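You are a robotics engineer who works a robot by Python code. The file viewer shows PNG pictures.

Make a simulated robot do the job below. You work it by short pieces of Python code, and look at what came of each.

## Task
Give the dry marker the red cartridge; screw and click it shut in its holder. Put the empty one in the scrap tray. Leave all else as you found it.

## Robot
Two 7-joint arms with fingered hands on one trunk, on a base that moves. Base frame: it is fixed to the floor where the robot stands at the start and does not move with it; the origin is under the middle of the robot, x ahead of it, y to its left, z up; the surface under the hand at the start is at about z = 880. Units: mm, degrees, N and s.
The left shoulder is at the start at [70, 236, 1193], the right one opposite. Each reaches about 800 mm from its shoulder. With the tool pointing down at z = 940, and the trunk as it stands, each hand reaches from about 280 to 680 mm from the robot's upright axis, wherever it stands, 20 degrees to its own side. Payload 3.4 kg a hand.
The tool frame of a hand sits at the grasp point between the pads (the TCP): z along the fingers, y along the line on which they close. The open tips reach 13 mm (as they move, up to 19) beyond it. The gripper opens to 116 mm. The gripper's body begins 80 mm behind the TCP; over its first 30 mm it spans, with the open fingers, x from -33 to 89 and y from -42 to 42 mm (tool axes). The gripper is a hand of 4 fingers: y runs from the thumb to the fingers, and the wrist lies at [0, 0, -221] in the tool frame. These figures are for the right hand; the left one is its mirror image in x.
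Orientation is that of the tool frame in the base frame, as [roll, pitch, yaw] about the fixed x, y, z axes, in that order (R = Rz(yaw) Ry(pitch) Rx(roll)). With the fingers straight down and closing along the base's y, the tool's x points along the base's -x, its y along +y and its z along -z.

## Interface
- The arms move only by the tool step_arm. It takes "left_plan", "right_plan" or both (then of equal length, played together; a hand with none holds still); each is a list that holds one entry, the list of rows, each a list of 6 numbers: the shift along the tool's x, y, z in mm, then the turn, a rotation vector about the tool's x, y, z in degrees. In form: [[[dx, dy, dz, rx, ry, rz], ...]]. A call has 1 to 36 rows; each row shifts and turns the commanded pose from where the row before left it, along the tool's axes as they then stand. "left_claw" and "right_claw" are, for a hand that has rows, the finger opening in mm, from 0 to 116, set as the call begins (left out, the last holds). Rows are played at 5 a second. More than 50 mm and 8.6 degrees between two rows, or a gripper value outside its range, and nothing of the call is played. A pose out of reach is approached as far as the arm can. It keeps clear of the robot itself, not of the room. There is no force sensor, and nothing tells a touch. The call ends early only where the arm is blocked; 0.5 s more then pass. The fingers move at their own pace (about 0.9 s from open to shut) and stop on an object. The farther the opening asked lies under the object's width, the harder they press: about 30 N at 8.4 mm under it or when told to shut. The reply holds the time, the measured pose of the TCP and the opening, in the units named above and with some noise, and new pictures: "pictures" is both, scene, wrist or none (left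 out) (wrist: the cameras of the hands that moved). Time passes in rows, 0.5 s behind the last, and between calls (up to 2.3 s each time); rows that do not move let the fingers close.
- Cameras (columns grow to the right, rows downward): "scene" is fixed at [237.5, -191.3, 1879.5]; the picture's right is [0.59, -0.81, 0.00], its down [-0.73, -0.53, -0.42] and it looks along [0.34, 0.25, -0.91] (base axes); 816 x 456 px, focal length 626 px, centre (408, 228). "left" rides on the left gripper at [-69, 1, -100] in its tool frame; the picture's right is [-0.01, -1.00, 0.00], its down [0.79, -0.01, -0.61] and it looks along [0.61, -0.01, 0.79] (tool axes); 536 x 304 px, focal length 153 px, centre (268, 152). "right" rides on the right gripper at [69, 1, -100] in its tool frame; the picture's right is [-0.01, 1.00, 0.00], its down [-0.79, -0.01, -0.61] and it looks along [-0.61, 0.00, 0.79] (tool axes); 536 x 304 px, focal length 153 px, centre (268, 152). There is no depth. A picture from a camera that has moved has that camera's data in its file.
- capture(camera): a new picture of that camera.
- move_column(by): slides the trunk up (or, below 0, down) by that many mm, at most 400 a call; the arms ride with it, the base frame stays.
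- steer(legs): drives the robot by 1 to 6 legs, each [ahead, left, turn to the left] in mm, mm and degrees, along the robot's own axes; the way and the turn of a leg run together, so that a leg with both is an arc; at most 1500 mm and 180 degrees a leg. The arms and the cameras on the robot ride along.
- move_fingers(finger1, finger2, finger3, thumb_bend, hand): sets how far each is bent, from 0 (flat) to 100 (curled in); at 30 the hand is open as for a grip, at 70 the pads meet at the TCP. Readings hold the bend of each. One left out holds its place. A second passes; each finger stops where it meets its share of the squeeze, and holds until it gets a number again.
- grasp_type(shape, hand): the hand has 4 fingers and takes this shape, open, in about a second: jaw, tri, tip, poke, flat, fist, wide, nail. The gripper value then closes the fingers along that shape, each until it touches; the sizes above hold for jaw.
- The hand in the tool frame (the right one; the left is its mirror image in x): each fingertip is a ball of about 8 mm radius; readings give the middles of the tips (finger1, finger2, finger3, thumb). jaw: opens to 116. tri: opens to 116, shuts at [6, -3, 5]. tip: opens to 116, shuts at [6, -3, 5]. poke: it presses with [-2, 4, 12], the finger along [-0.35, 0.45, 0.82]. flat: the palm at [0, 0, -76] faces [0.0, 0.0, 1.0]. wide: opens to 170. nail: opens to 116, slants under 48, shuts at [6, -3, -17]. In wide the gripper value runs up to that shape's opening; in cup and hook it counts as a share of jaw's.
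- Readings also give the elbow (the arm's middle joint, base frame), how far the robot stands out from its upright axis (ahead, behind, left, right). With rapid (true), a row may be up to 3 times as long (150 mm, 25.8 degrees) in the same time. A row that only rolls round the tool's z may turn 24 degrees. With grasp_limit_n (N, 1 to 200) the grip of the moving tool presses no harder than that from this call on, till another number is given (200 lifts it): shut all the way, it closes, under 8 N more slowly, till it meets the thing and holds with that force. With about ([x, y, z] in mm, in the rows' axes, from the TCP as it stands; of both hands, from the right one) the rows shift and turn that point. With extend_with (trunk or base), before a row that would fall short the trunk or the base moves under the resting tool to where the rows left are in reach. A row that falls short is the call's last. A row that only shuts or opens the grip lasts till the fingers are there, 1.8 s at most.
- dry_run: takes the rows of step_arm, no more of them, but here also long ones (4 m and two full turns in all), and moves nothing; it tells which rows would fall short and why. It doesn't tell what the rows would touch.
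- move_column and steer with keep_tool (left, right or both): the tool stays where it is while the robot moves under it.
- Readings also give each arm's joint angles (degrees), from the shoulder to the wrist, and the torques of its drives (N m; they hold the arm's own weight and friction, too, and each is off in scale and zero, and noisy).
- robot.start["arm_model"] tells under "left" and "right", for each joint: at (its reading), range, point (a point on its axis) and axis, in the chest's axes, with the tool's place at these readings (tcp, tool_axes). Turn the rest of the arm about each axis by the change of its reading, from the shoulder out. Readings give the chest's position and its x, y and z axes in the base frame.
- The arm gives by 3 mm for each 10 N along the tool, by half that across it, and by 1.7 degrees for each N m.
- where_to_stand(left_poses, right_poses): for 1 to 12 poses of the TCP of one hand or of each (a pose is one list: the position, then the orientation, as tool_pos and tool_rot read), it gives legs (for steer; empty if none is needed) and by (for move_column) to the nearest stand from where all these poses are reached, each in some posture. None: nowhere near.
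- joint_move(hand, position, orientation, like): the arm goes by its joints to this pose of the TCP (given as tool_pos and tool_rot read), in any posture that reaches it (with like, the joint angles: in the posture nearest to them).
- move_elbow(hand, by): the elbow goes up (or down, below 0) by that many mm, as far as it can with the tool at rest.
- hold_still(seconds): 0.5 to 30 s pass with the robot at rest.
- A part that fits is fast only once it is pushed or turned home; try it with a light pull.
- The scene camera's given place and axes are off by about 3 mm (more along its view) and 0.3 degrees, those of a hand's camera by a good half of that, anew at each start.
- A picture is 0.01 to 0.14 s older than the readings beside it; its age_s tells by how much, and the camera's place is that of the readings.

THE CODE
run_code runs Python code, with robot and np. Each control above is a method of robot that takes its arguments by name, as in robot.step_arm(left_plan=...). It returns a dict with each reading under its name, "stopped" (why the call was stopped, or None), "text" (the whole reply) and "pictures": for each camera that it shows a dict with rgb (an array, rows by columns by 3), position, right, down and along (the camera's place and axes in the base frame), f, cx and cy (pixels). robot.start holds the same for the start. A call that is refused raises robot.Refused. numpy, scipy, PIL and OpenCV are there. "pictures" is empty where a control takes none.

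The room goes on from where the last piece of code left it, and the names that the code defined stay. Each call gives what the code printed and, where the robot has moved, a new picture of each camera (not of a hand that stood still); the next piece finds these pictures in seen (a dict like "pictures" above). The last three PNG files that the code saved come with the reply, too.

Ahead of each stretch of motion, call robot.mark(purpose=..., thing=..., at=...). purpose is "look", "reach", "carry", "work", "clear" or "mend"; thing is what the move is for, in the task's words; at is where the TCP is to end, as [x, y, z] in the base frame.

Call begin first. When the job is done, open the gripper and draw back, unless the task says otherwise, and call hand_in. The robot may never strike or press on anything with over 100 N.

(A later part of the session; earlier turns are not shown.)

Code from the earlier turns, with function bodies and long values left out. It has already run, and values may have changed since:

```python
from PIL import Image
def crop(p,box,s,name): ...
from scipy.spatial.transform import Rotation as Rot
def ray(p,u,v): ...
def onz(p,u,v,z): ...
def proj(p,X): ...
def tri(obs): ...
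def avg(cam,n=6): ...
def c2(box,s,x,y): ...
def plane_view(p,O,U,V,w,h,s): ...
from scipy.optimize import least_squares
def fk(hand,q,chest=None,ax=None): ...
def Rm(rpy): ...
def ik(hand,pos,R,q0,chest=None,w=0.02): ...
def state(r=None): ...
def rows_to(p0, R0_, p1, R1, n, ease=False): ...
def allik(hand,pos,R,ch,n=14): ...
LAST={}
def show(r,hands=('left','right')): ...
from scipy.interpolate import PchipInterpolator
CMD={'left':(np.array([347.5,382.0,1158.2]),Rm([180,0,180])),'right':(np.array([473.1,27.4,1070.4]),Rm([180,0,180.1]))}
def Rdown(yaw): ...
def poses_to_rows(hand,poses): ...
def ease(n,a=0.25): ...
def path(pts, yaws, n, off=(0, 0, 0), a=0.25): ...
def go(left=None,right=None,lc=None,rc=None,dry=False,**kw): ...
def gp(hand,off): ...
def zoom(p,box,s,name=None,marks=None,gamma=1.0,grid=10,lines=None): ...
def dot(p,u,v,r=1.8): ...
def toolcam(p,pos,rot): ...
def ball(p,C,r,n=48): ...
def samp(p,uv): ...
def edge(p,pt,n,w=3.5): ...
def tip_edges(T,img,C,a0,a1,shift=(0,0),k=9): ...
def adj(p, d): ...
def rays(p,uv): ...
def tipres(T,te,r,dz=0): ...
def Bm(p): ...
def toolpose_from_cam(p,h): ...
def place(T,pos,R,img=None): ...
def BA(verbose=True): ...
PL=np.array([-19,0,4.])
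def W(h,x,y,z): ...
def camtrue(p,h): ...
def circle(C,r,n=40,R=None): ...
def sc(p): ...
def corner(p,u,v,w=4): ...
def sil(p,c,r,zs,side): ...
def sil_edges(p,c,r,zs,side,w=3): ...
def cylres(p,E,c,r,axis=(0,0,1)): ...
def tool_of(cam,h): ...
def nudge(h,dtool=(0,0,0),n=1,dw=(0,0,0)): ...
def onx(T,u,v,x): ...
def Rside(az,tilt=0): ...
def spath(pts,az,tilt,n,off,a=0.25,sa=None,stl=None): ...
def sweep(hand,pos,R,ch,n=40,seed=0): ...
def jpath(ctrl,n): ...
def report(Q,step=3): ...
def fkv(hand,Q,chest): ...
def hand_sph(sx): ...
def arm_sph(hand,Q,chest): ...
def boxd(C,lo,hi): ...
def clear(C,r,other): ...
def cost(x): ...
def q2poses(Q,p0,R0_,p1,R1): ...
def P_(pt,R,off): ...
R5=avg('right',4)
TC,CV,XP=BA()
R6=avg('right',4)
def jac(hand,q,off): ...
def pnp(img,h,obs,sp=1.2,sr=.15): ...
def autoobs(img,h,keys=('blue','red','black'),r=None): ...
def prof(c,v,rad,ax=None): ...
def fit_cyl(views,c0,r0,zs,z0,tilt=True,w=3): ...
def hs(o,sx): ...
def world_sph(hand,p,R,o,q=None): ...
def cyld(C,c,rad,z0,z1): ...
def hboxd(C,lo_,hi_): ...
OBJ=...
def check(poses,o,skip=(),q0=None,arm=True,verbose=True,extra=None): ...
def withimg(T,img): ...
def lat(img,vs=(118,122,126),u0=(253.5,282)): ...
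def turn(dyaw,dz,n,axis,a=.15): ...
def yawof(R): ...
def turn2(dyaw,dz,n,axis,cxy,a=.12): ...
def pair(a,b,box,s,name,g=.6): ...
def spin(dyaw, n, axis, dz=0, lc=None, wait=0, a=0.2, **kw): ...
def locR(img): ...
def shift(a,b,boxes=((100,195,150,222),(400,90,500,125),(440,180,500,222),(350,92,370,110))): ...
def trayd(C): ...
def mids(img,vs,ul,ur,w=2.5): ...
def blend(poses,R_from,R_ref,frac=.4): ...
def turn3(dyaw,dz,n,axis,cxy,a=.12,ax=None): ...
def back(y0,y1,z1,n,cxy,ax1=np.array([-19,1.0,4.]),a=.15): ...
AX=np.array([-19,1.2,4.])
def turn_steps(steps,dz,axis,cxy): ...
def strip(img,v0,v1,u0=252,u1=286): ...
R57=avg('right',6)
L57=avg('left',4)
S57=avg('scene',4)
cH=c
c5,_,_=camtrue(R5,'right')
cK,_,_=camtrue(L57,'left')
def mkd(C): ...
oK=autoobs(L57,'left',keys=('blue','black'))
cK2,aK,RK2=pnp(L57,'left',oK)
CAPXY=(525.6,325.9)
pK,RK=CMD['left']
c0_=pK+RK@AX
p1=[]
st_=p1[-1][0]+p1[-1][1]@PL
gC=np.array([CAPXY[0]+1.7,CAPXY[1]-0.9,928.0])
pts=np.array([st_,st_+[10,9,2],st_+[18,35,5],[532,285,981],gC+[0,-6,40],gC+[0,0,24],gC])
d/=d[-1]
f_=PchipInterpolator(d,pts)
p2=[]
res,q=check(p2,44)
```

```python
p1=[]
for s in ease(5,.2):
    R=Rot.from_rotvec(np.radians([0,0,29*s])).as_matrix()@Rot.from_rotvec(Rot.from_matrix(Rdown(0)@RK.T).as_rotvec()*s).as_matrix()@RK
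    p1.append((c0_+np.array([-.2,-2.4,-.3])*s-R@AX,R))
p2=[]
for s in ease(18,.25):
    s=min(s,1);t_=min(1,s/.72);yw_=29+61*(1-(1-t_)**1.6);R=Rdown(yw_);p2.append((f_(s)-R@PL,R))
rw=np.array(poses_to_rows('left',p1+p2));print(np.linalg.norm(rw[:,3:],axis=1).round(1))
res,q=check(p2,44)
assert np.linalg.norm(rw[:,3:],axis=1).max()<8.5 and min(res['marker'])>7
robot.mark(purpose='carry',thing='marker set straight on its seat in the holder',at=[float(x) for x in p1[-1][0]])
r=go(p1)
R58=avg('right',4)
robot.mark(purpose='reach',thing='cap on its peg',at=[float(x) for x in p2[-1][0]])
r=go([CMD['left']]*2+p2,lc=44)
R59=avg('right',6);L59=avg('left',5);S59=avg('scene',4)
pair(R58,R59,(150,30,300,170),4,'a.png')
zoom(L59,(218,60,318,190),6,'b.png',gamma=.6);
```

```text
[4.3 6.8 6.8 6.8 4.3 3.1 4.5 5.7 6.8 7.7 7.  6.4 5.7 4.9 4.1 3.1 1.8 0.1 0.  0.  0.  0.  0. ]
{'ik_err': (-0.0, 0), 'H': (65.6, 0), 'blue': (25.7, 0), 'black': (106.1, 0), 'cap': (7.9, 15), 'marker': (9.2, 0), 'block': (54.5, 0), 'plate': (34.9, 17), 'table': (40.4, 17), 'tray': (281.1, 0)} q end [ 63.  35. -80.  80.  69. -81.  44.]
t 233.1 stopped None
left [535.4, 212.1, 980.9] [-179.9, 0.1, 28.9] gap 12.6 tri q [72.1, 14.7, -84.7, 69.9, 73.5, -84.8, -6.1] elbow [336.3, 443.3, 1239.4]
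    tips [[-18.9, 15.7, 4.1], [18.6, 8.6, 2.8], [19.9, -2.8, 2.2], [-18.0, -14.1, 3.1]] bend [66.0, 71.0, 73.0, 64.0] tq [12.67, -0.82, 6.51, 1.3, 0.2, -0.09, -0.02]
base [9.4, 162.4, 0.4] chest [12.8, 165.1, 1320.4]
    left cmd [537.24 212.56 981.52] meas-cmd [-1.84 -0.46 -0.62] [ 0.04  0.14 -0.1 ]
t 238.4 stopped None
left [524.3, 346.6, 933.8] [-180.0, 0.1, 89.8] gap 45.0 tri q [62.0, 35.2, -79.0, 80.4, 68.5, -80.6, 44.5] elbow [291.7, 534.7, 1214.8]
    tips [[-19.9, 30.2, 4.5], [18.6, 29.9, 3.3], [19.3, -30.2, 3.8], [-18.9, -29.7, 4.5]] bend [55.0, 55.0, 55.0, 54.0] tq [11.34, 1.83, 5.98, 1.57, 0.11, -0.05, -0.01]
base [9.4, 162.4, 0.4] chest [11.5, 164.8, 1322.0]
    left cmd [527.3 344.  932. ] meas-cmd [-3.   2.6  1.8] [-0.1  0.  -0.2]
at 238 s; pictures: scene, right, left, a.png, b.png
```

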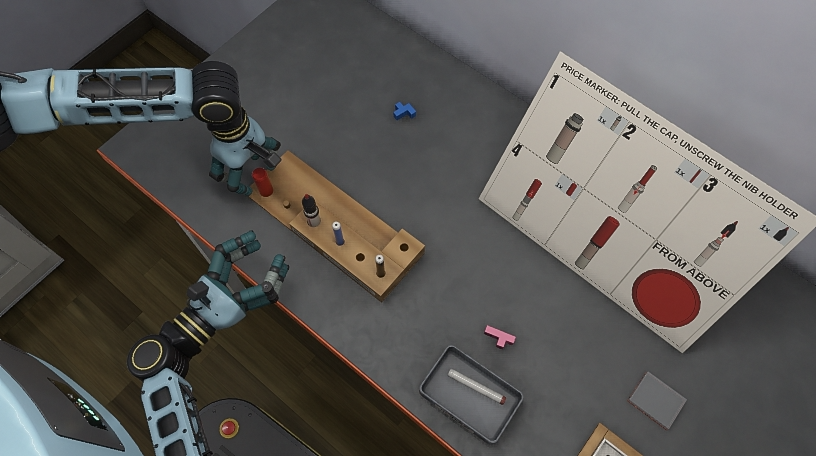

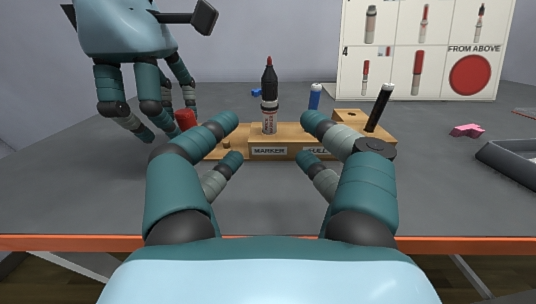

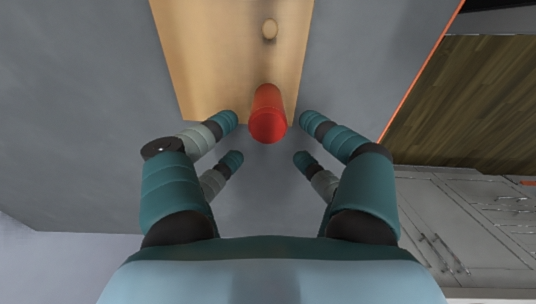

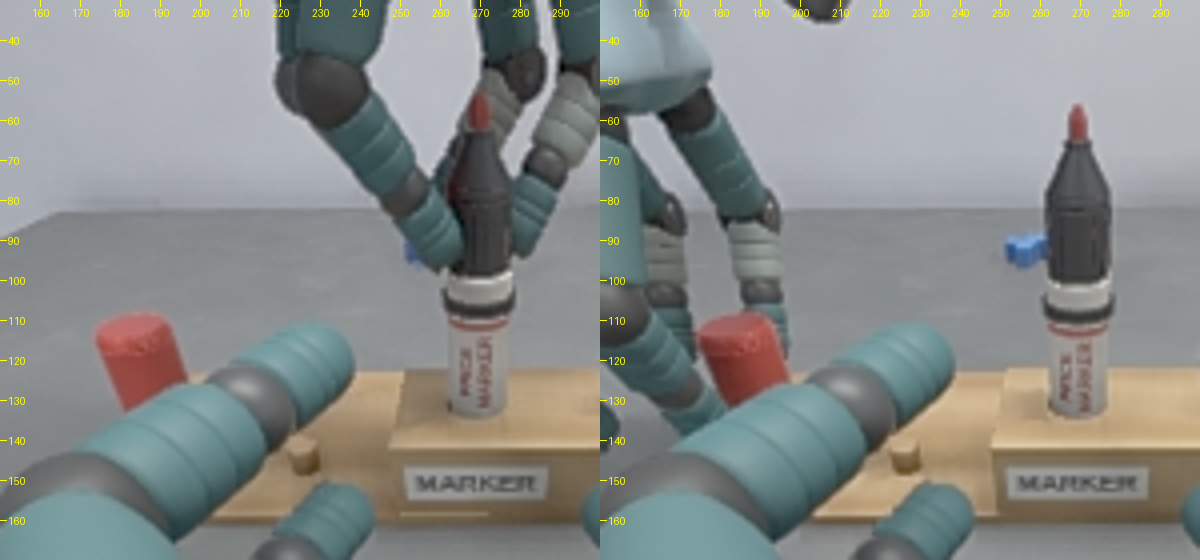

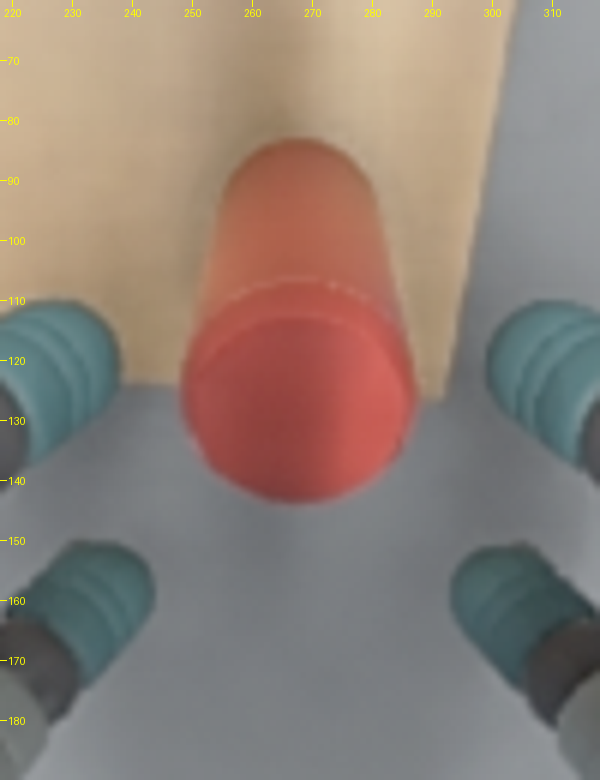

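```python
cH2,a_,_=camtrue(R59,'right');print(a_,cH2['position']-cH['position'])
cH=withimg(cH,R59)
for nm,uv,rad in (('ringbottom',(269.3,111.3),12),('ringtop',(269.3,107.3),12),('necktop',(269.3,101),10.3)):
    e,g=edge(R59,uv,(0,1),2);print(nm,e.round(2),onx(cH,*e,520.2-rad).round(2))
e,g=edge(R59,(269.3,56),(0,1),2);print('tip',e,onx(cH,*e,520.2))
print(mids(R59,[78,84,92,98],261.3,277.5),mids(R59,[118,124,130],262.3,276.5))
T=withimg(TC['left'],L59)
def fitcap(T,pts_top,pts_rim):
    def f(p):
        x,y,zt,r1=p;out=[]
        for uv in pts_top:
            P=onz(T,*uv,zt);out.append(np.hypot(P[0]-x,P[1]-y)-r1)
        for uv in pts_rim:
            P=onz(T,*uv,zt+60.5);out.append(np.hypot(P[0]-x,P[1]-y)-12.4)
        return out
    return least_squares(f,[-19,0,-12,10.5])
top=[edge(L59,(267.7+17.5*np.cos(a),127.7+15.7*np.sin(a)),(np.cos(a),np.sin(a)),2)[0] for a in np.radians([50,70,90,110,130,250,270,290])]
rim=[edge(L59,(267.6+13*np.cos(a),94+11*np.sin(a)),(np.cos(a),np.sin(a)),2.5)[0] for a in np.radians([205,225,250,270,290,315,335])]
s_=fitcap(T,top,rim);print(s_.x,np.round(s_.fun,2))
print('lat',lat(L59,vs=(120,124,128),u0=(248.5,287)),lat(L59,vs=(96,100),u0=(254,281)))
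zoom(L59,(238,70,298,150),9,'b.png',gamma=.6,marks=top+rim);
```

```text
[414.36 211.35 963.58] [-0.5  0.7  1.1]
ringbottom [269.3 111.1] [508.2  205.29 951.91]
ringtop [269.3  107.76] [508.2  205.27 956.48]
necktop [269.3 101.3] [509.9  205.12 964.37]
tip [269.3   56.19] [ 520.2   204.25 1012.71]
[[269.47  78.    16.36]
 [269.52  84.    16.87]
 [268.9   92.    17.61]
 [269.45  98.    14.71]] [[270.1  118.    13.9 ]
 [269.48 124.    14.66]
 [269.45 130.    14.9 ]]
[-23.38   0.93 -17.72  10.62] [ 0.1  -0.   -0.04 -0.07  0.03  0.13 -0.04 -0.1   0.09 -0.04 -0.07  0.    0.02  0.03 -0.01]
lat [0.85 0.86 0.92] [0.97 0.78]
at 238 s; pictures: b.png
```

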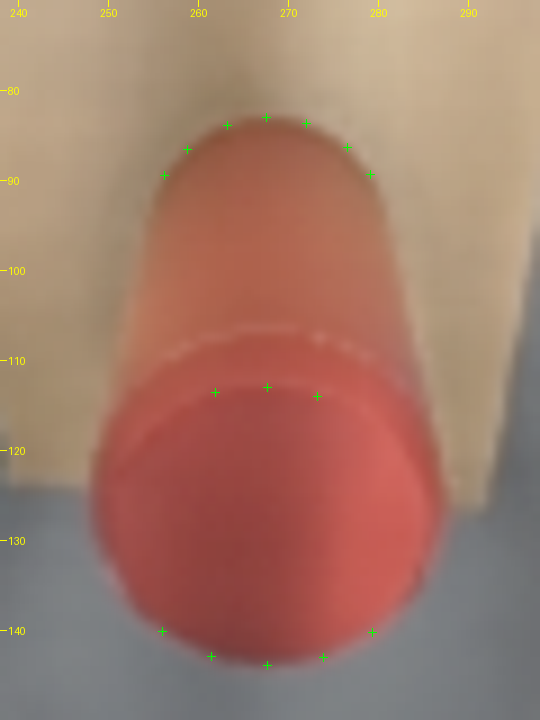

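```python
cK,a_,_=camtrue(L59,'left');print(a_)
for k in('peg1','cFL','cBL'): print(k,proj(cK,XP[k]).round(1))
A=zoom(L59,(255,10,285,50),10,gamma=.7,marks=[proj(cK,XP['peg1'])],grid=5);B=zoom(L59,(278,105,308,145),10,gamma=.7,marks=[proj(cK,XP['cFL'])],grid=5);C_=zoom(L59,(168,100,198,140),10,gamma=.7,marks=[proj(cK,XP['cBL'])],grid=5)
im=Image.new('RGB',(900,400));[im.paste(x,(300*i,0)) for i,x in enumerate((A,B,C_))];im.save('a.png')
for zr in (47,48,49,50):
    def f(p):
        x,y,zt,r1,r2=p
        return [np.hypot(*(onz(T,*uv,zt)[:2]-[x,y]))-r1 for uv in top]+[np.hypot(*(onz(T,*uv,zr)[:2]-[x,y]))-r2 for uv in rim]+[(r2-12.5)/3,(zr-zt-61)/10]
    s_=least_squares(f,[-19,0,-12,10.5,12.4]);print(zr,s_.x.round(2),np.abs(s_.fun).max().round(2))
```

```text
[525.19 348.9  932.4 ]
peg1 [271.3  24.6]
cFL [292.5 124.8]
cBL [184.6 118.5]
47 [-21.95   0.92 -15.13  10.95  12.83] 0.13
48 [-21.63   0.92 -14.56  11.03  12.91] 0.16
49 [-21.31   0.92 -13.98  11.1   13.  ] 0.2
50 [-20.99   0.91 -13.4   11.18  13.09] 0.24
at 238 s; pictures: a.png
```

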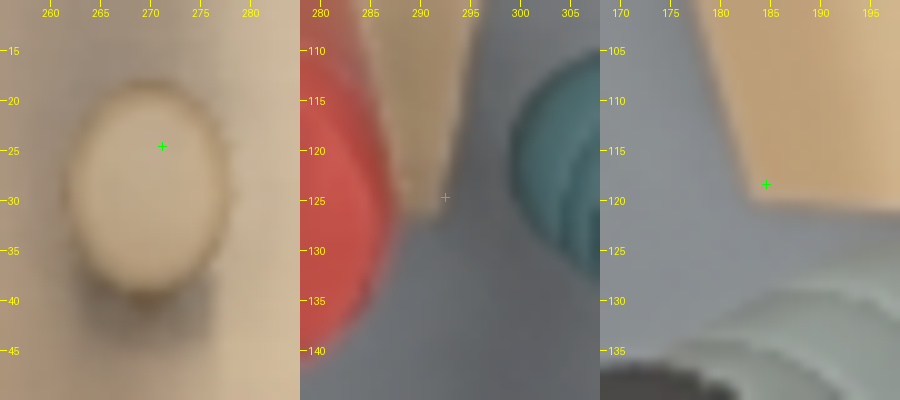

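```python
cK3,aK,RK3=pnp(L59,'left',{'peg1':(269.7,27.7),'cFL':(291.8,126.3),'cBL':(183.3,120.0)},sp=2.)
print(aK,CMD['left'][0],aK-CMD['left'][0])
zr=aK[2]-884.4
def f(p):
    x,y,zt,r1,r2=p
    return [np.hypot(*(onz(T,*uv,zt)[:2]-[x,y]))-r1 for uv in top]+[np.hypot(*(onz(T,*uv,zr)[:2]-[x,y]))-r2 for uv in rim]+[(r2-12.5)/3,(zr-zt-61)/10]
s_=least_squares(f,[-19,0,-12,10.5,12.4]);print(zr,s_.x.round(2),'world',aK+RK3@np.r_[s_.x[:3]])
for k,b in (('finger',None),):
    zoom(R59,(140,70,210,140),10,'a.png',gamma=.6,marks=[proj(cH,aK+RK3@np.array(t)) for t in LAST['left_fingertips']])
```

```text
pnp [-1.08 -1.56 -0.86  0.01  0.03  0.05] {'peg1': [0.0, -0.2], 'cFL': [-0.4, 0.2], 'cBL': [0.3, 0.1]}
[524.11 347.34 931.54] [527.3 344.  932. ] [-3.19  3.34 -0.46]
47.13624332524785 [-21.91   0.92 -15.06  10.96  12.84] world [524.98 325.43 946.59]
at 238 s; pictures: a.png
```

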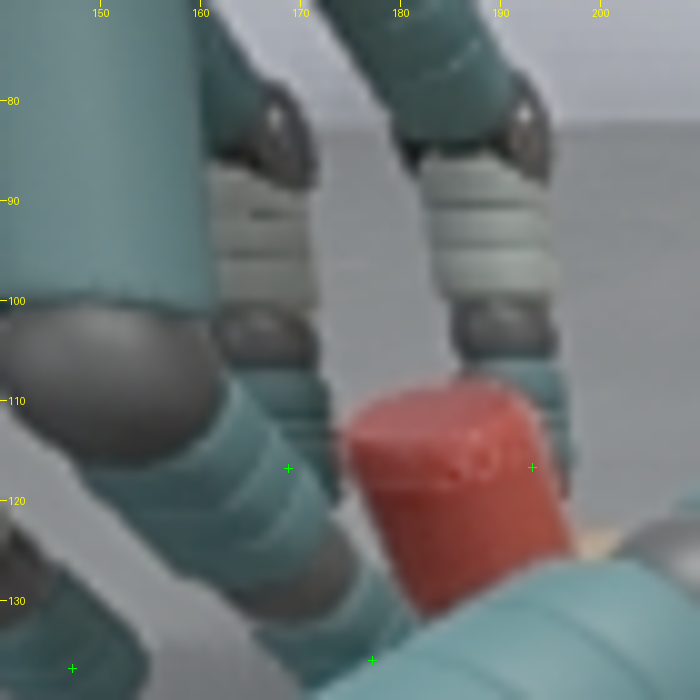

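```python
ps=nudge('left',(-2.8,0,-1.0),1)
robot.mark(purpose='reach',thing='cap on its peg',at=[float(x) for x in ps[-1][0]])
r=go(ps)
r=go([CMD['left']],lc=0)
L60=avg('left',5);R60=avg('right',4)
T=withimg(TC['left'],L60)
def capfit(img,vt=127.7+3,vr=94+3,zr=48):
    T=withimg(TC['left'],img)
    top=[edge(img,(267.7+17.5*np.cos(a),vt+15.7*np.sin(a)),(np.cos(a),np.sin(a)),2.5)[0] for a in np.radians([60,75,90,105,120,250,270,290])]
    rim=[edge(img,(267.6+13*np.cos(a),vr+11*np.sin(a)),(np.cos(a),np.sin(a)),2.5)[0] for a in np.radians([205,225,250,270,290,315,335])]
    def cf(pts,z,r0):
        P=np.array([onz(T,*uv,z)[:2] for uv in pts]);s=least_squares(lambda p:np.r_[np.linalg.norm(P-p[:2],axis=1)-p[2],(p[2]-r0)*2],[-19,0,r0]);return s.x.round(2),np.abs(s.fun).max().round(2)
    print('top',cf(top,zr-62.2,10.96),'rim',cf(rim,zr,12.84));return top+rim
mk_=capfit(L60,zr=48.1)
zoom(L60,(228,70,308,160),8,'b.png',gamma=.6,marks=mk_);
```

```text
t 239.1 stopped None
left [524.2, 343.3, 934.2] [-180.0, 0.1, 89.8] gap 45.0 tri q [62.0, 35.0, -79.0, 80.6, 68.4, -80.8, 44.9] elbow [292.9, 533.7, 1213.0]
    tips [[-19.9, 30.2, 4.5], [18.6, 29.9, 3.3], [19.3, -30.2, 3.8], [-18.9, -29.7, 4.5]] bend [55.0, 55.0, 55.0, 54.0] tq [12.19, 1.01, 6.19, 1.79, 0.2, -0.11, -0.01]
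base [9.4, 162.4, 0.4] chest [11.5, 164.7, 1322.0]
    left cmd [527.3 341.2 933. ] meas-cmd [-3.1  2.1  1.2] [-0.1  0.  -0.2]
t 240.8 stopped None
left [524.3, 343.2, 934.2] [-180.0, 0.1, 89.8] gap 19.9 tri q [62.0, 35.0, -79.0, 80.6, 68.4, -80.8, 44.9] elbow [292.9, 533.7, 1213.0]
    tips [[-18.4, 20.5, 5.0], [18.9, 10.4, 4.7], [19.1, -16.8, 4.2], [-19.3, -20.1, 4.6]] bend [61.0, 69.0, 64.0, 62.0] tq [11.62, 1.63, 6.46, 1.59, 0.15, -0.15, -0.05]
base [9.4, 162.4, 0.4] chest [11.5, 164.8, 1322.0]
    left cmd [527.3 341.2 933. ] meas-cmd [-3.   2.   1.2] [-0.1  0.  -0.2]
top (array([-18.92,   0.45,  11.03]), np.float64(0.14)) rim (array([-18.95,   1.31,  12.82]), np.float64(0.19))
at 241 s; pictures: scene, left, b.png
```

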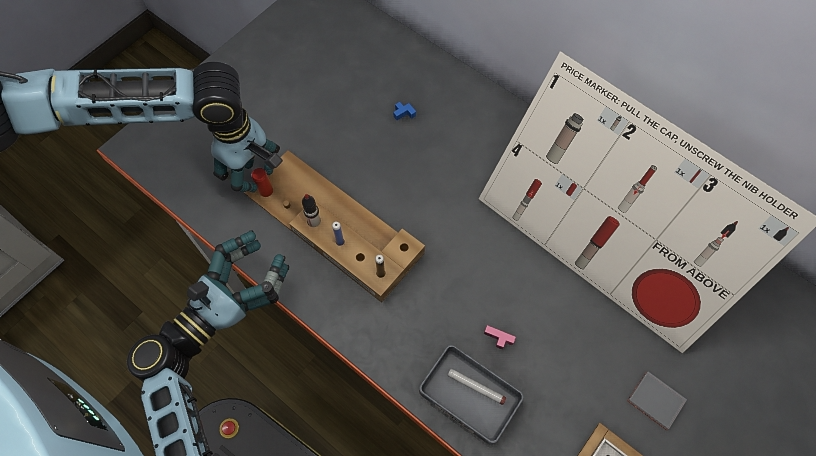

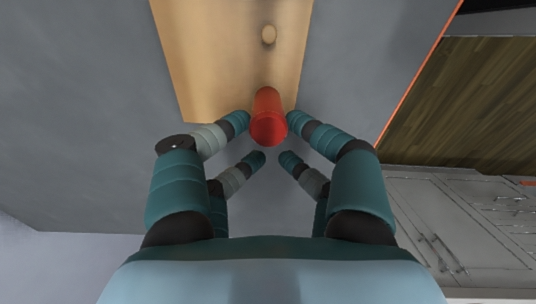

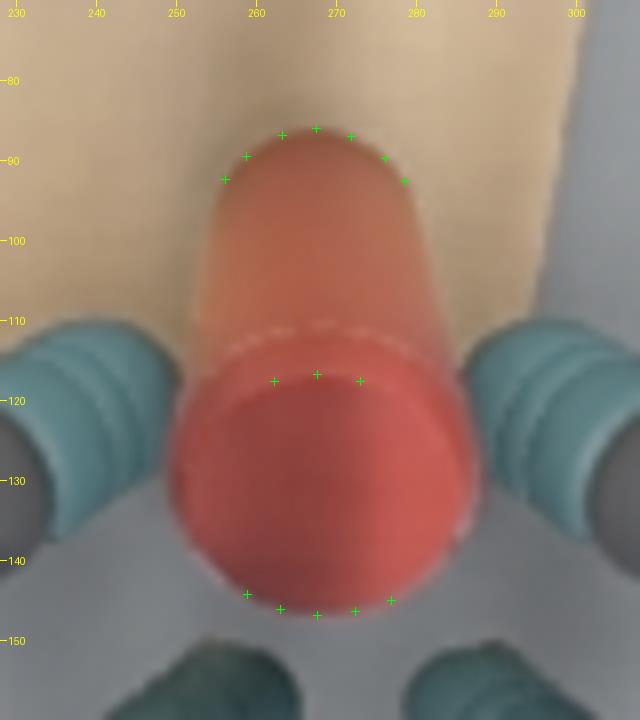

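```python
RIM=np.array([-18.95,1.3,48.1])
r0=gp('left',RIM);print(r0)
tg=np.array([522.0,203.3,1019.0])
pts=np.array([r0,r0+[0,0,22],r0+[-.5,-8,60],[525,280,1000],[523,240,1026],[522.1,212,1026],tg])
ps=[CMD['left']]*2+path(pts,(90,90),20,RIM,a=.25)
capS=np.array([[-18.95,1.3,z,12.4] for z in (-2,10,22,36)])
res,q=check(ps,24,skip=('cap',),extra=capS)
rimpos=np.array([p+R@RIM for p,R in ps]);print(rimpos.round(0)[-10:])
robot.mark(purpose='carry',thing='cap over the nib of the marker',at=[float(x) for x in ps[-1][0]])
r=go(ps)
R61=avg('right',6);L61=avg('left',5);S61=avg('scene',4)
A=zoom(R61,(228,0,308,120),7,gamma=.6);B=zoom(L61,(228,40,308,160),7,gamma=.6)
im=Image.new('RGB',(A.width*2,A.height));im.paste(A,(0,0));im.paste(B,(A.width,0));im.save('a.png')
```

```text
[528.6  322.25 884.9 ]
{'ik_err': (-0.0, 15), 'H': (92.4, 21), 'blue': (60.4, 21), 'black': (138.4, 21), 'marker': (3.1, 21), 'block': (75.4, 0), 'plate': (1.5, 0), 'table': (7.0, 0), 'tray': (313.8, 21)} q end [ 75.  20. -75.  82.  75. -97.  59.]
[[ 525.  284.  996.]
 [ 525.  275. 1005.]
 [ 524.  265. 1014.]
 [ 524.  254. 1022.]
 [ 523.  242. 1026.]
 [ 523.  230. 1026.]
 [ 522.  219. 1026.]
 [ 522.  211. 1026.]
 [ 522.  206. 1023.]
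 [ 522.  203. 1019.]]
t 245.8 stopped None
left [518.7, 225.0, 1066.8] [-180.0, 0.1, 89.8] gap 11.4 tri q [74.9, 20.2, -75.7, 82.3, 74.6, -96.6, 59.2] elbow [338.8, 469.6, 1263.0]
    tips [[-18.9, 18.2, 4.1], [18.0, 4.0, 4.8], [19.1, -5.0, 4.2], [-19.4, -14.4, 3.0]] bend [62.0, 72.0, 71.0, 64.0] tq [12.25, 0.19, 6.56, 0.84, 0.1, -0.05, -0.07]
base [9.4, 162.4, 0.4] chest [11.7, 164.4, 1323.5]
    left cmd [ 520.7   222.25 1067.1 ] meas-cmd [-2.    2.75 -0.3 ] [-0.1  0.  -0.2]
at 246 s; pictures: scene, right, left, a.png
```

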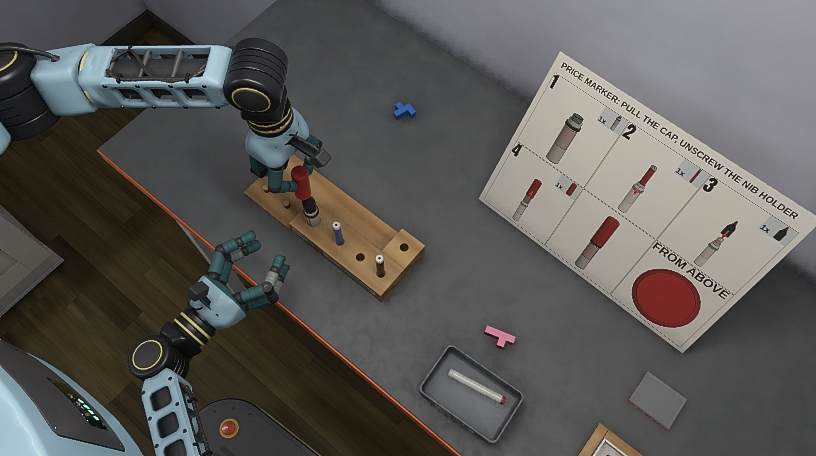

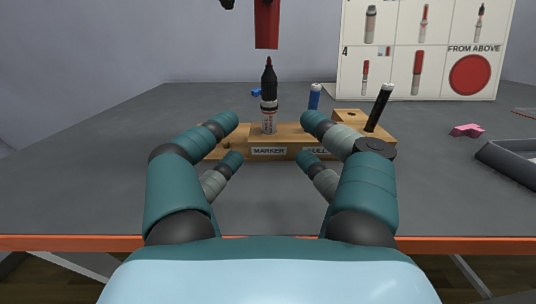

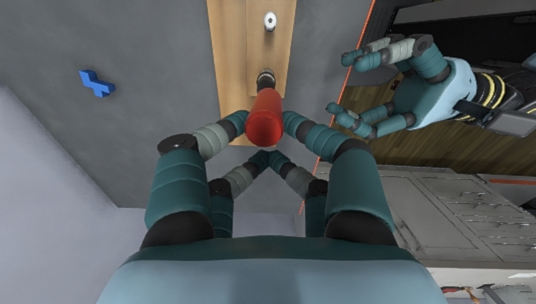

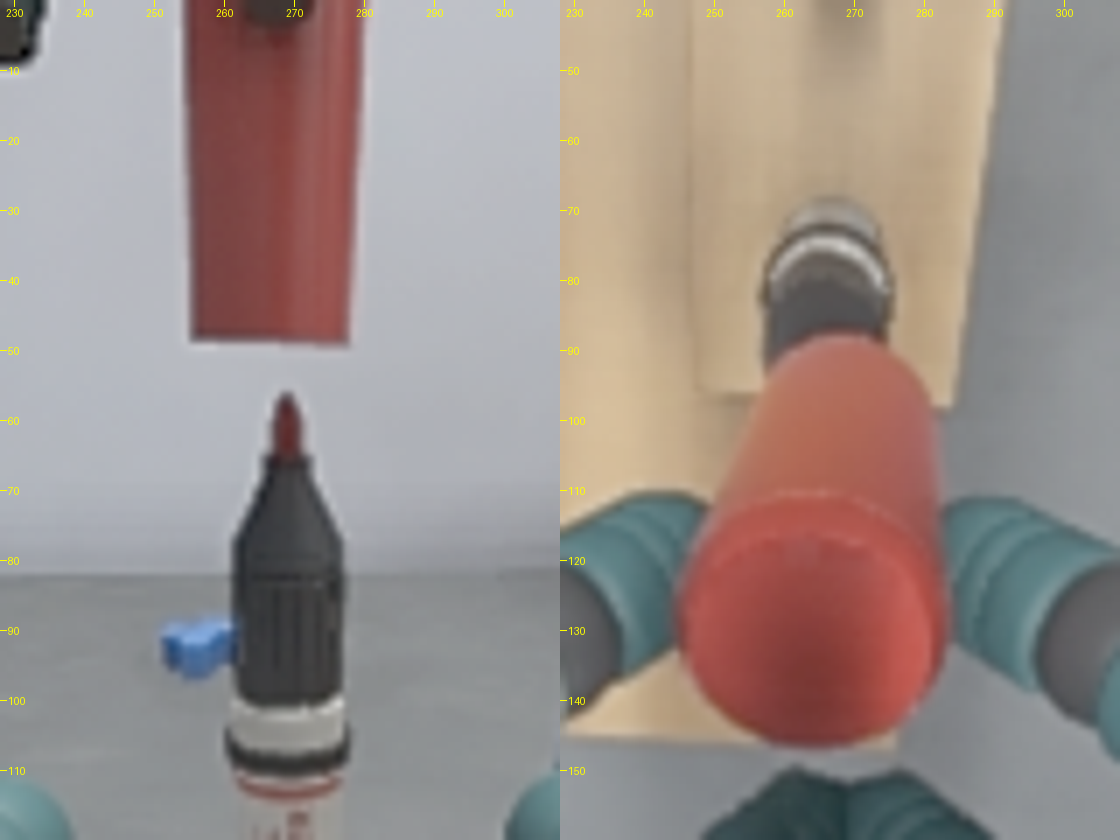

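```python
T=withimg(TC['left'],L61);cH=withimg(cH,R61)
def capfit2(img,ct,cr,zr=48.1):
    T=withimg(TC['left'],img)
    top=[edge(img,(ct[0]+17.5*np.cos(a),ct[1]+15.3*np.sin(a)),(np.cos(a),np.sin(a)),2.5)[0] for a in np.radians([45,60,75,90,105,120,135,250,270,290])]
    rim=[edge(img,(cr[0]+13*np.cos(a),cr[1]+11*np.sin(a)),(np.cos(a),np.sin(a)),2.5)[0] for a in np.radians([205,225,250,270,290,315,335])]
    def cf(pts,z,r0):
        P=np.array([onz(T,*uv,z)[:2] for uv in pts]);s=least_squares(lambda p:np.r_[np.linalg.norm(P-p[:2],axis=1)-p[2],(p[2]-r0)*2],[-19,0,r0],loss='soft_l1',f_scale=.3);return s.x.round(2),np.abs(s.fun).max().round(2)
    print('top',cf(top,zr-62.2,10.96),'rim',cf(rim,zr,12.84));return top+rim
mk_=capfit2(L61,(263.7,131.3),(268.8,98.5))
m_=mids(R61,[6,14,22,30,38,45],lambda v:254.2+v*.025,lambda v:280-v*.045);print(m_)
print([onx(cH,a,b,519).round(2).tolist() for a,b,_ in m_])
m_=mids(R61,[80,86,94],261.2,277);print([onx(cH,a,b,520).round(2).tolist() for a,b,_ in m_],onx(cH,268.9,57,520))
e,_=edge(R61,(266.6,49),(0,1),2);print('rim z',onx(cH,*e,519-12.4))
for v,ul,ur in((81,256.6,275.6),(83,256.6,275.6),(88,257,274.8)):
    m=mids(L61,[v],ul,ur);print(m,onx(T,m[0,0],v,-21))
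m=mids(L61,[73],260,273.5);print(m,onx(T,m[0,0],73,-21))
zoom(L61,(228,60,308,160),8,'b.png',gamma=.6,marks=mk_);
```

```text
top (array([-18.85,   3.21,  11.25]), np.float64(0.58)) rim (array([-17.59,   0.59,  12.85]), np.float64(0.15))
[[267.02   6.    25.74]
 [267.01  14.    25.63]
 [266.83  22.    24.77]
 [266.9   30.    24.  ]
 [266.82  38.    23.44]
 [266.53  45.    22.89]]
[[519.0, 206.31, 1054.41], [519.0, 206.4, 1048.61], [519.0, 206.67, 1042.54], [519.0, 206.7, 1036.17], [519.0, 206.89, 1029.46], [519.0, 207.3, 1023.32]]
[[520.0, 204.66, 987.51], [520.0, 204.64, 980.43], [520.0, 205.15, 970.5]] [ 520.    204.72 1011.95]
rim z [ 506.6   207.82 1020.49]
[[266.37  81.    19.34]] [-21.     2.88 116.95]
[[266.1  83.   19.5]] [-21.     3.13 106.34]
[[266.    88.    17.82]] [-21.     3.02  83.37]
[[267.86  73.    12.66]] [-21.     0.96 170.63]
at 246 s; pictures: b.png
```

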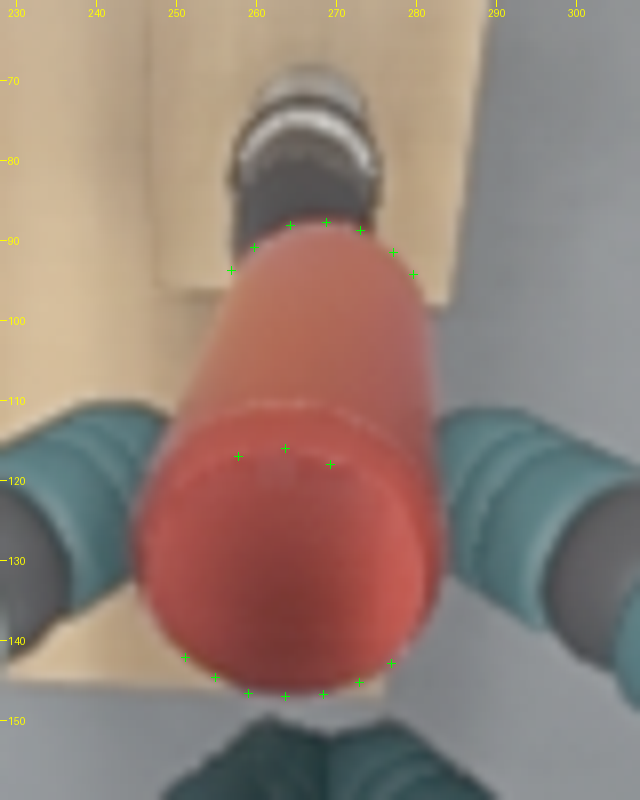

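```python
RIM=np.array([-17.6,0.6,48.1])
p0,Ra0=CMD['left'];b0=p0+Ra0@RIM
ps=[]
for s in ease(8,.25):
    s1=min(1,s*2.5)
    R=Rot.from_rotvec(np.radians([-1.3*s1,-2.4*s1,0])).as_matrix()@Ra0
    ps.append((b0+np.array([2.4,-2.3,0])*s1+[0,0,-29*s]-R@RIM,R))
robot.mark(purpose='carry',thing='cap over the nib of the marker',at=[float(x) for x in ps[-1][0]])
r=go(ps)
R62=avg('right',6);L62=avg('left',5)
cH=withimg(cH,R62)
m_=mids(R62,[40,48,56,64,72],lambda v:257+(v-40)*.04,lambda v:281-(v-40)*.04);print([onx(cH,a,b,520).round(2).tolist() for a,b,_ in m_])
m_=mids(R62,[84,90,96],261.2,277);print([onx(cH,a,b,520).round(2).tolist() for a,b,_ in m_])
mk_=capfit2(L62,(263.7,131.3),(268.8,98.5))
A=zoom(R62,(228,0,308,120),7,gamma=.6);B=zoom(L62,(228,40,308,160),7,gamma=.6)
im=Image.new('RGB',(A.width*2,A.height));im.paste(A,(0,0));im.paste(B,(A.width,0));im.save('a.png')
```

```text
t 248.0 stopped None
left [518.3, 223.7, 1038.7] [177.6, 1.2, 89.9] gap 11.4 tri q [71.8, 21.5, -76.9, 84.3, 70.9, -91.9, 59.9] elbow [332.5, 477.7, 1246.2]
    tips [[-19.7, 17.7, 4.0], [18.0, 4.0, 4.8], [19.1, -5.0, 4.2], [-19.6, -14.1, 3.1]] bend [63.0, 72.0, 71.0, 64.0] tq [11.79, 0.21, 6.72, 1.32, 0.14, -0.03, -0.07]
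base [9.4, 162.4, 0.4] chest [11.6, 164.5, 1323.5]
    left cmd [ 521.09  221.04 1037.62] meas-cmd [-2.79  2.66  1.08] [ 0.1   0.   -0.07]
[[520.0, 204.03, 1027.68], [520.0, 204.12, 1020.49], [520.0, 204.49, 1012.92], [520.0, 204.46, 1004.92], [520.0, 204.53, 996.46]]
[[520.0, 204.42, 982.82], [520.0, 204.82, 975.54], [520.0, 204.81, 967.9]]
top (array([-18.97,   2.21,  11.22]), np.float64(0.52)) rim (array([-19.57,  -0.14,  12.8 ]), np.float64(2.01))
at 248 s; pictures: scene, left, a.png
```

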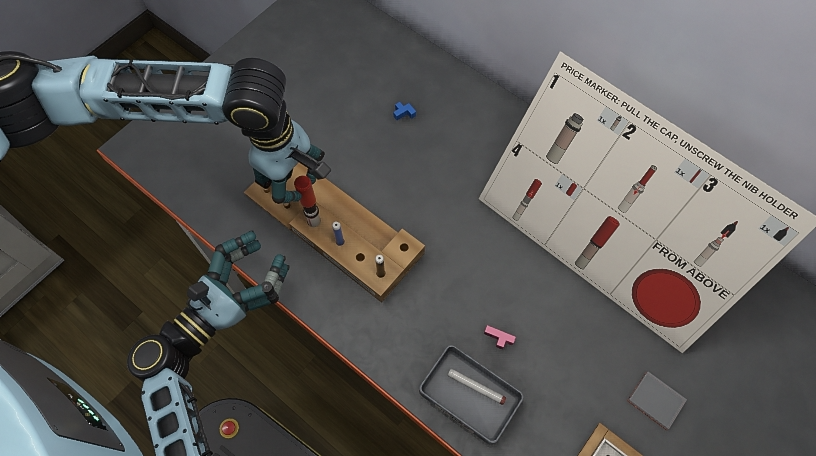

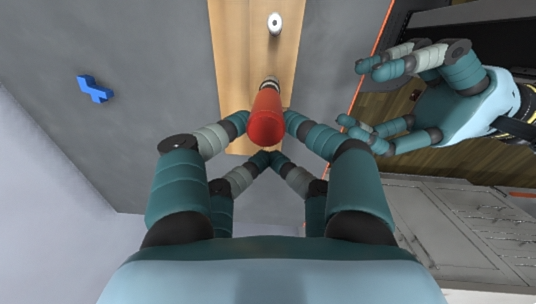

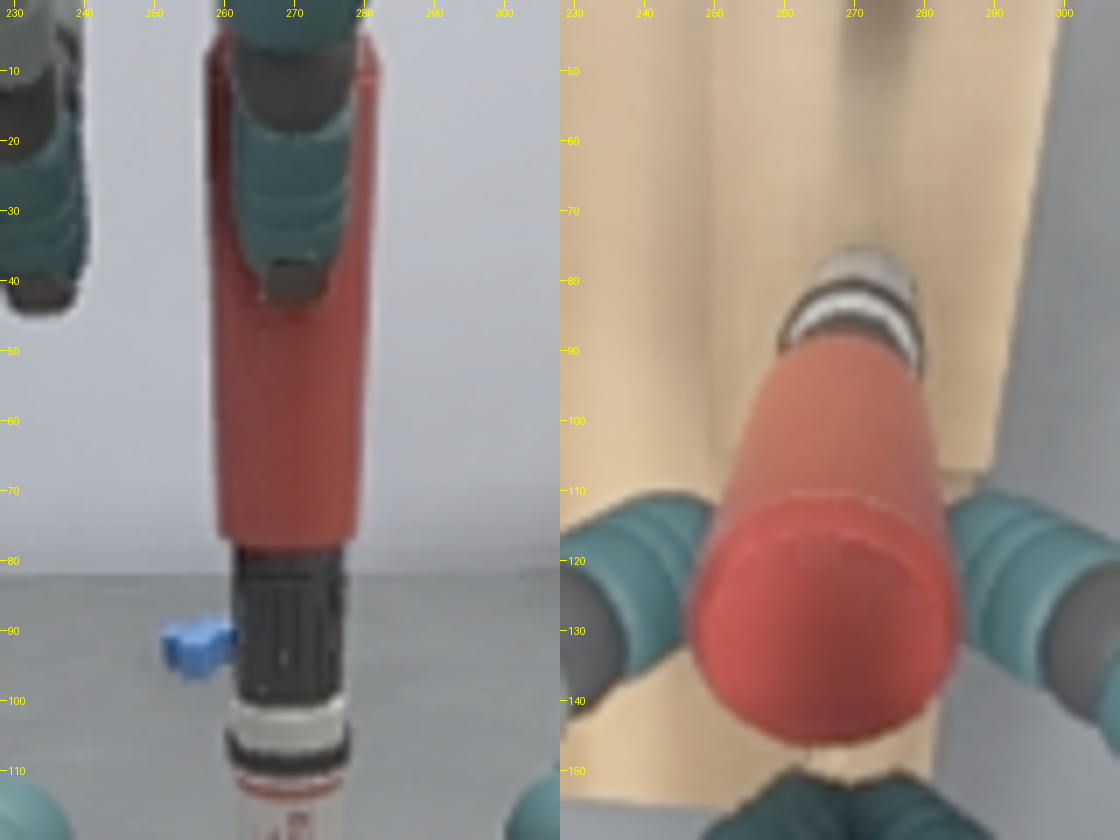

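```python
e,_=edge(R62,(269,78),(0,1),2);print('rim z',onx(cH,*e,520-12.4))
p0,Ra0=CMD['left']
ps=[(p0+np.array([0,0.2,-31])*s,Ra0) for s in ease(8,.3)]
robot.mark(purpose='work',thing='push the cap onto the marker',at=[float(x) for x in ps[-1][0]])
r=go(ps)
R63=avg('right',6);L63=avg('left',5)
cH=withimg(cH,R63)
A=zoom(R63,(228,20,308,140),7,gamma=.6);B=zoom(L63,(228,40,308,160),7,gamma=.6)
im=Image.new('RGB',(A.width*2,A.height));im.paste(A,(0,0));im.paste(B,(A.width,0));im.save('a.png')
```

```text
rim z [507.6  205.45 992.01]
t 250.0 stopped None
left [518.0, 222.8, 1006.2] [177.6, 1.2, 89.9] gap 11.4 tri q [68.9, 21.0, -78.4, 82.4, 68.5, -88.6, 58.9] elbow [327.1, 471.4, 1230.3]
    tips [[-19.7, 17.7, 4.0], [18.0, 4.0, 4.8], [19.1, -5.0, 4.2], [-19.6, -14.1, 3.1]] bend [63.0, 72.0, 71.0, 64.0] tq [11.92, -0.4, 6.42, 1.35, 0.03, 0.01, -0.03]
base [9.4, 162.4, 0.4] chest [11.7, 164.4, 1323.5]
    left cmd [ 521.09  221.24 1006.62] meas-cmd [-3.09  1.56 -0.42] [ 0.1   0.   -0.07]
at 250 s; pictures: scene, left, a.png
```

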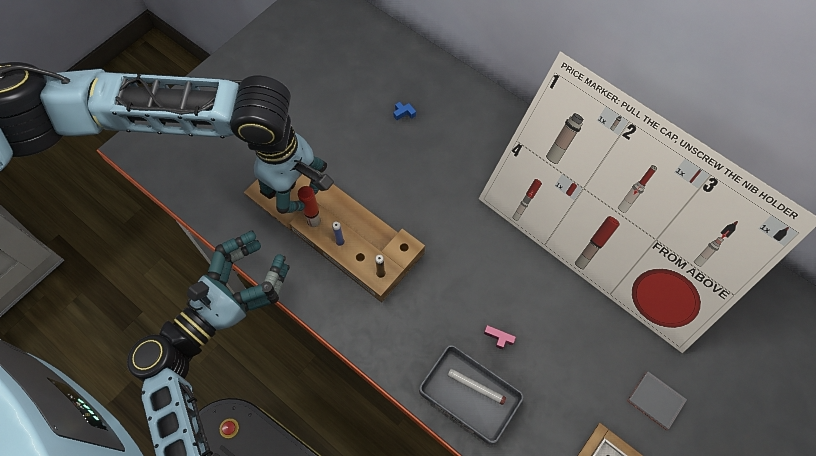

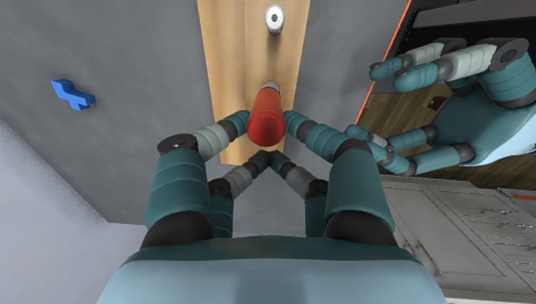

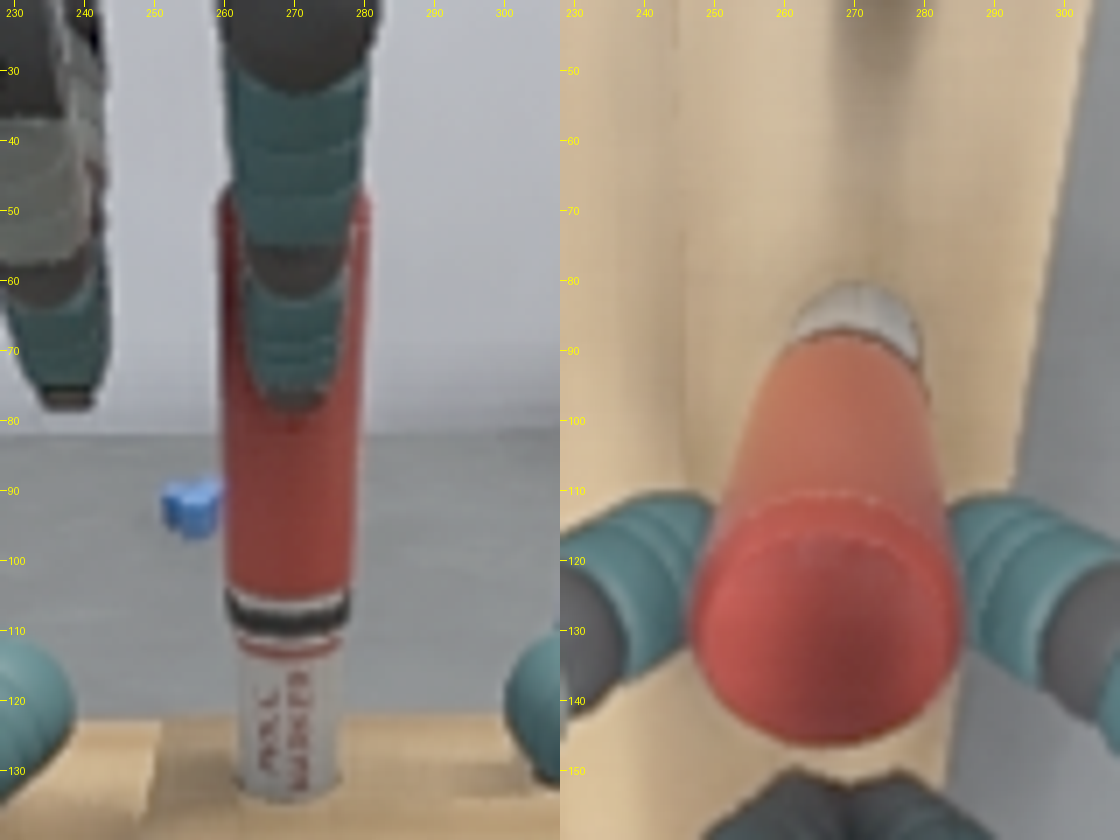

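```python
e,_=edge(R63,(269,104.8),(0,1),1.5);print('rim z',e,onx(cH,*e,520-12.4))
p0,Ra0=CMD['left']
ps=[(p0+np.array([0,0,-z_]),Ra0) for z_ in (2.5,4.5,6.2,7.5,8.5)]
robot.mark(purpose='work',thing='click the cap shut on the marker',at=[float(x) for x in ps[-1][0]])
r=go(ps)
R64=avg('right',6);L64=avg('left',5)
ims=[zoom(x,(244,35,294,140),8,gamma=.6) for x in (R63,R64)]+[zoom(L64,(234,55,304,160),8,gamma=.6)]
im=Image.new('RGB',(sum(x.width for x in ims),ims[0].height));x0=0
for x in ims: im.paste(x,(x0,0));x0+=x.width
im.save('a.png')
```

```text
rim z [269.   105.66] [507.6  205.67 959.52]
t 251.4 stopped None
left [517.4, 220.7, 1002.3] [177.5, 1.6, 89.9] gap 12.7 tri q [68.4, 20.8, -78.4, 81.9, 68.2, -87.9, 58.7] elbow [327.2, 469.9, 1232.4]
    tips [[-18.3, 17.5, 2.8], [18.0, 4.0, 4.8], [19.1, -5.0, 4.2], [-19.5, -16.0, 3.9]] bend [64.0, 72.0, 71.0, 63.0] tq [8.08, 0.26, 4.08, 0.45, 0.12, -0.06, -0.07]
base [9.4, 162.4, 0.4] chest [9.8, 163.9, 1323.6]
    left cmd [521.09 221.24 998.12] meas-cmd [-3.69 -0.54  4.18] [-0.3  -0.1  -0.07]
at 251 s; pictures: scene, right, left, a.png
```

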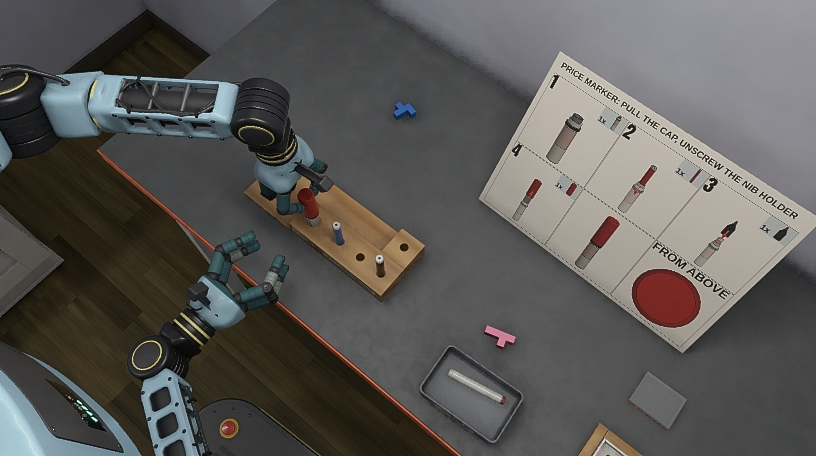

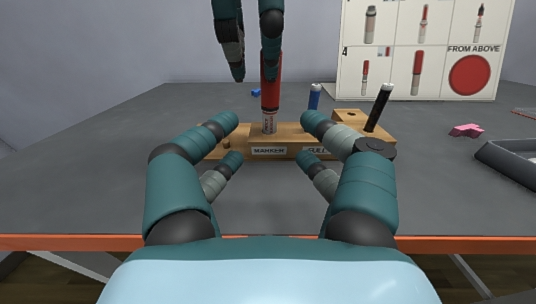

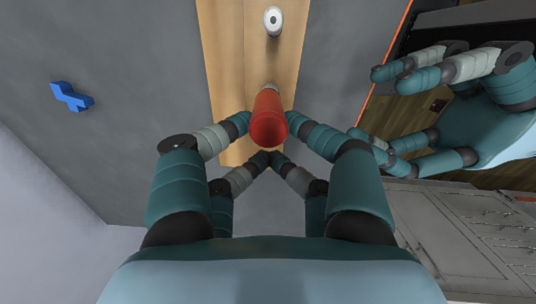

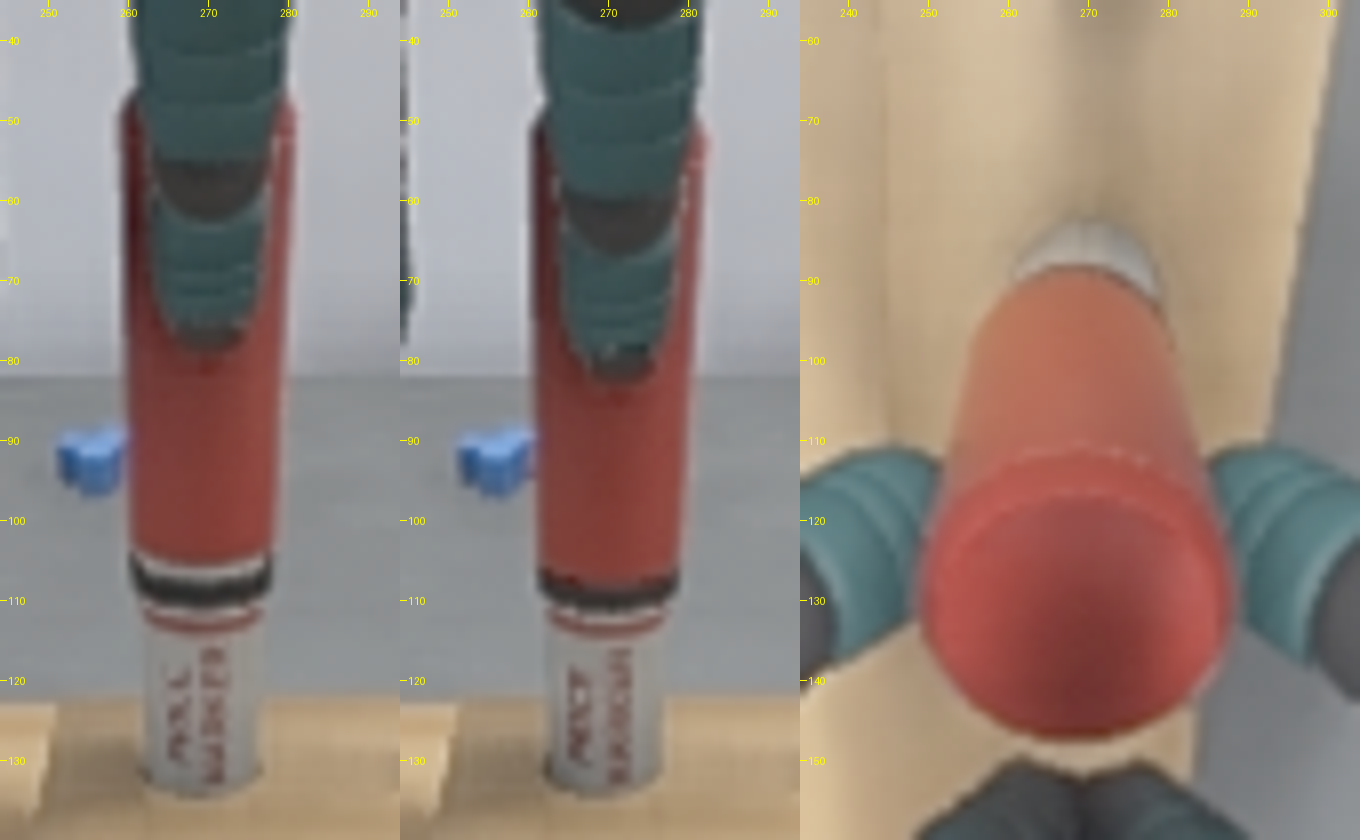

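```python
cH=withimg(cH,R64)
def rimring(img,c,u_,v1,v2,x=520):
    o=[]
    for du in(-2,-1,0,1,2):
        e1,_=edge(img,(u_+du,v1),(0,1),1.8);e2,_=edge(img,(u_+du,v2),(0,1),1.8);o.append([onx(c,*e1,x-12.6)[2],onx(c,*e2,x-12.2)[2]])
    o=np.mean(o,0);return o.round(2),(o[0]-o[1]).round(2)
print('now',rimring(R64,cH,270,108,111.5))
print('before',rimring(R5,c5,270,112.5,116.8))
c6,_,_=camtrue(R6,'right');print('before',rimring(R6,c6,268.5,145,149.5))
print(R64['rgb'][103:115,270]); print(R5['rgb'][108:120,270])
```

```text
now (array([955.61, 951.29]), np.float64(4.32))
before (array([958.95, 953.9 ]), np.float64(5.04))
before (array([959.81, 955.14]), np.float64(4.68))
[[ 82  24  20]
 [ 83  25  20]
 [ 83  25  20]
 [ 80  25  22]
 [ 68  27  25]
 [ 48  27  26]
 [ 24  18  17]
 [ 18  16  14]
 [ 43  38  34]
 [106  91  86]
 [ 69  43  39]
 [ 79  54  49]]
[[76 22 19]
 [75 22 18]
 [74 23 20]
 [70 26 24]
 [48 19 18]
 [28 15 14]
 [20 16 16]
 [15 14 14]
 [33 31 29]
 [93 82 80]
 [66 43 39]
 [54 26 22]]
at 251 s; pictures: none, as the robot has not moved
```

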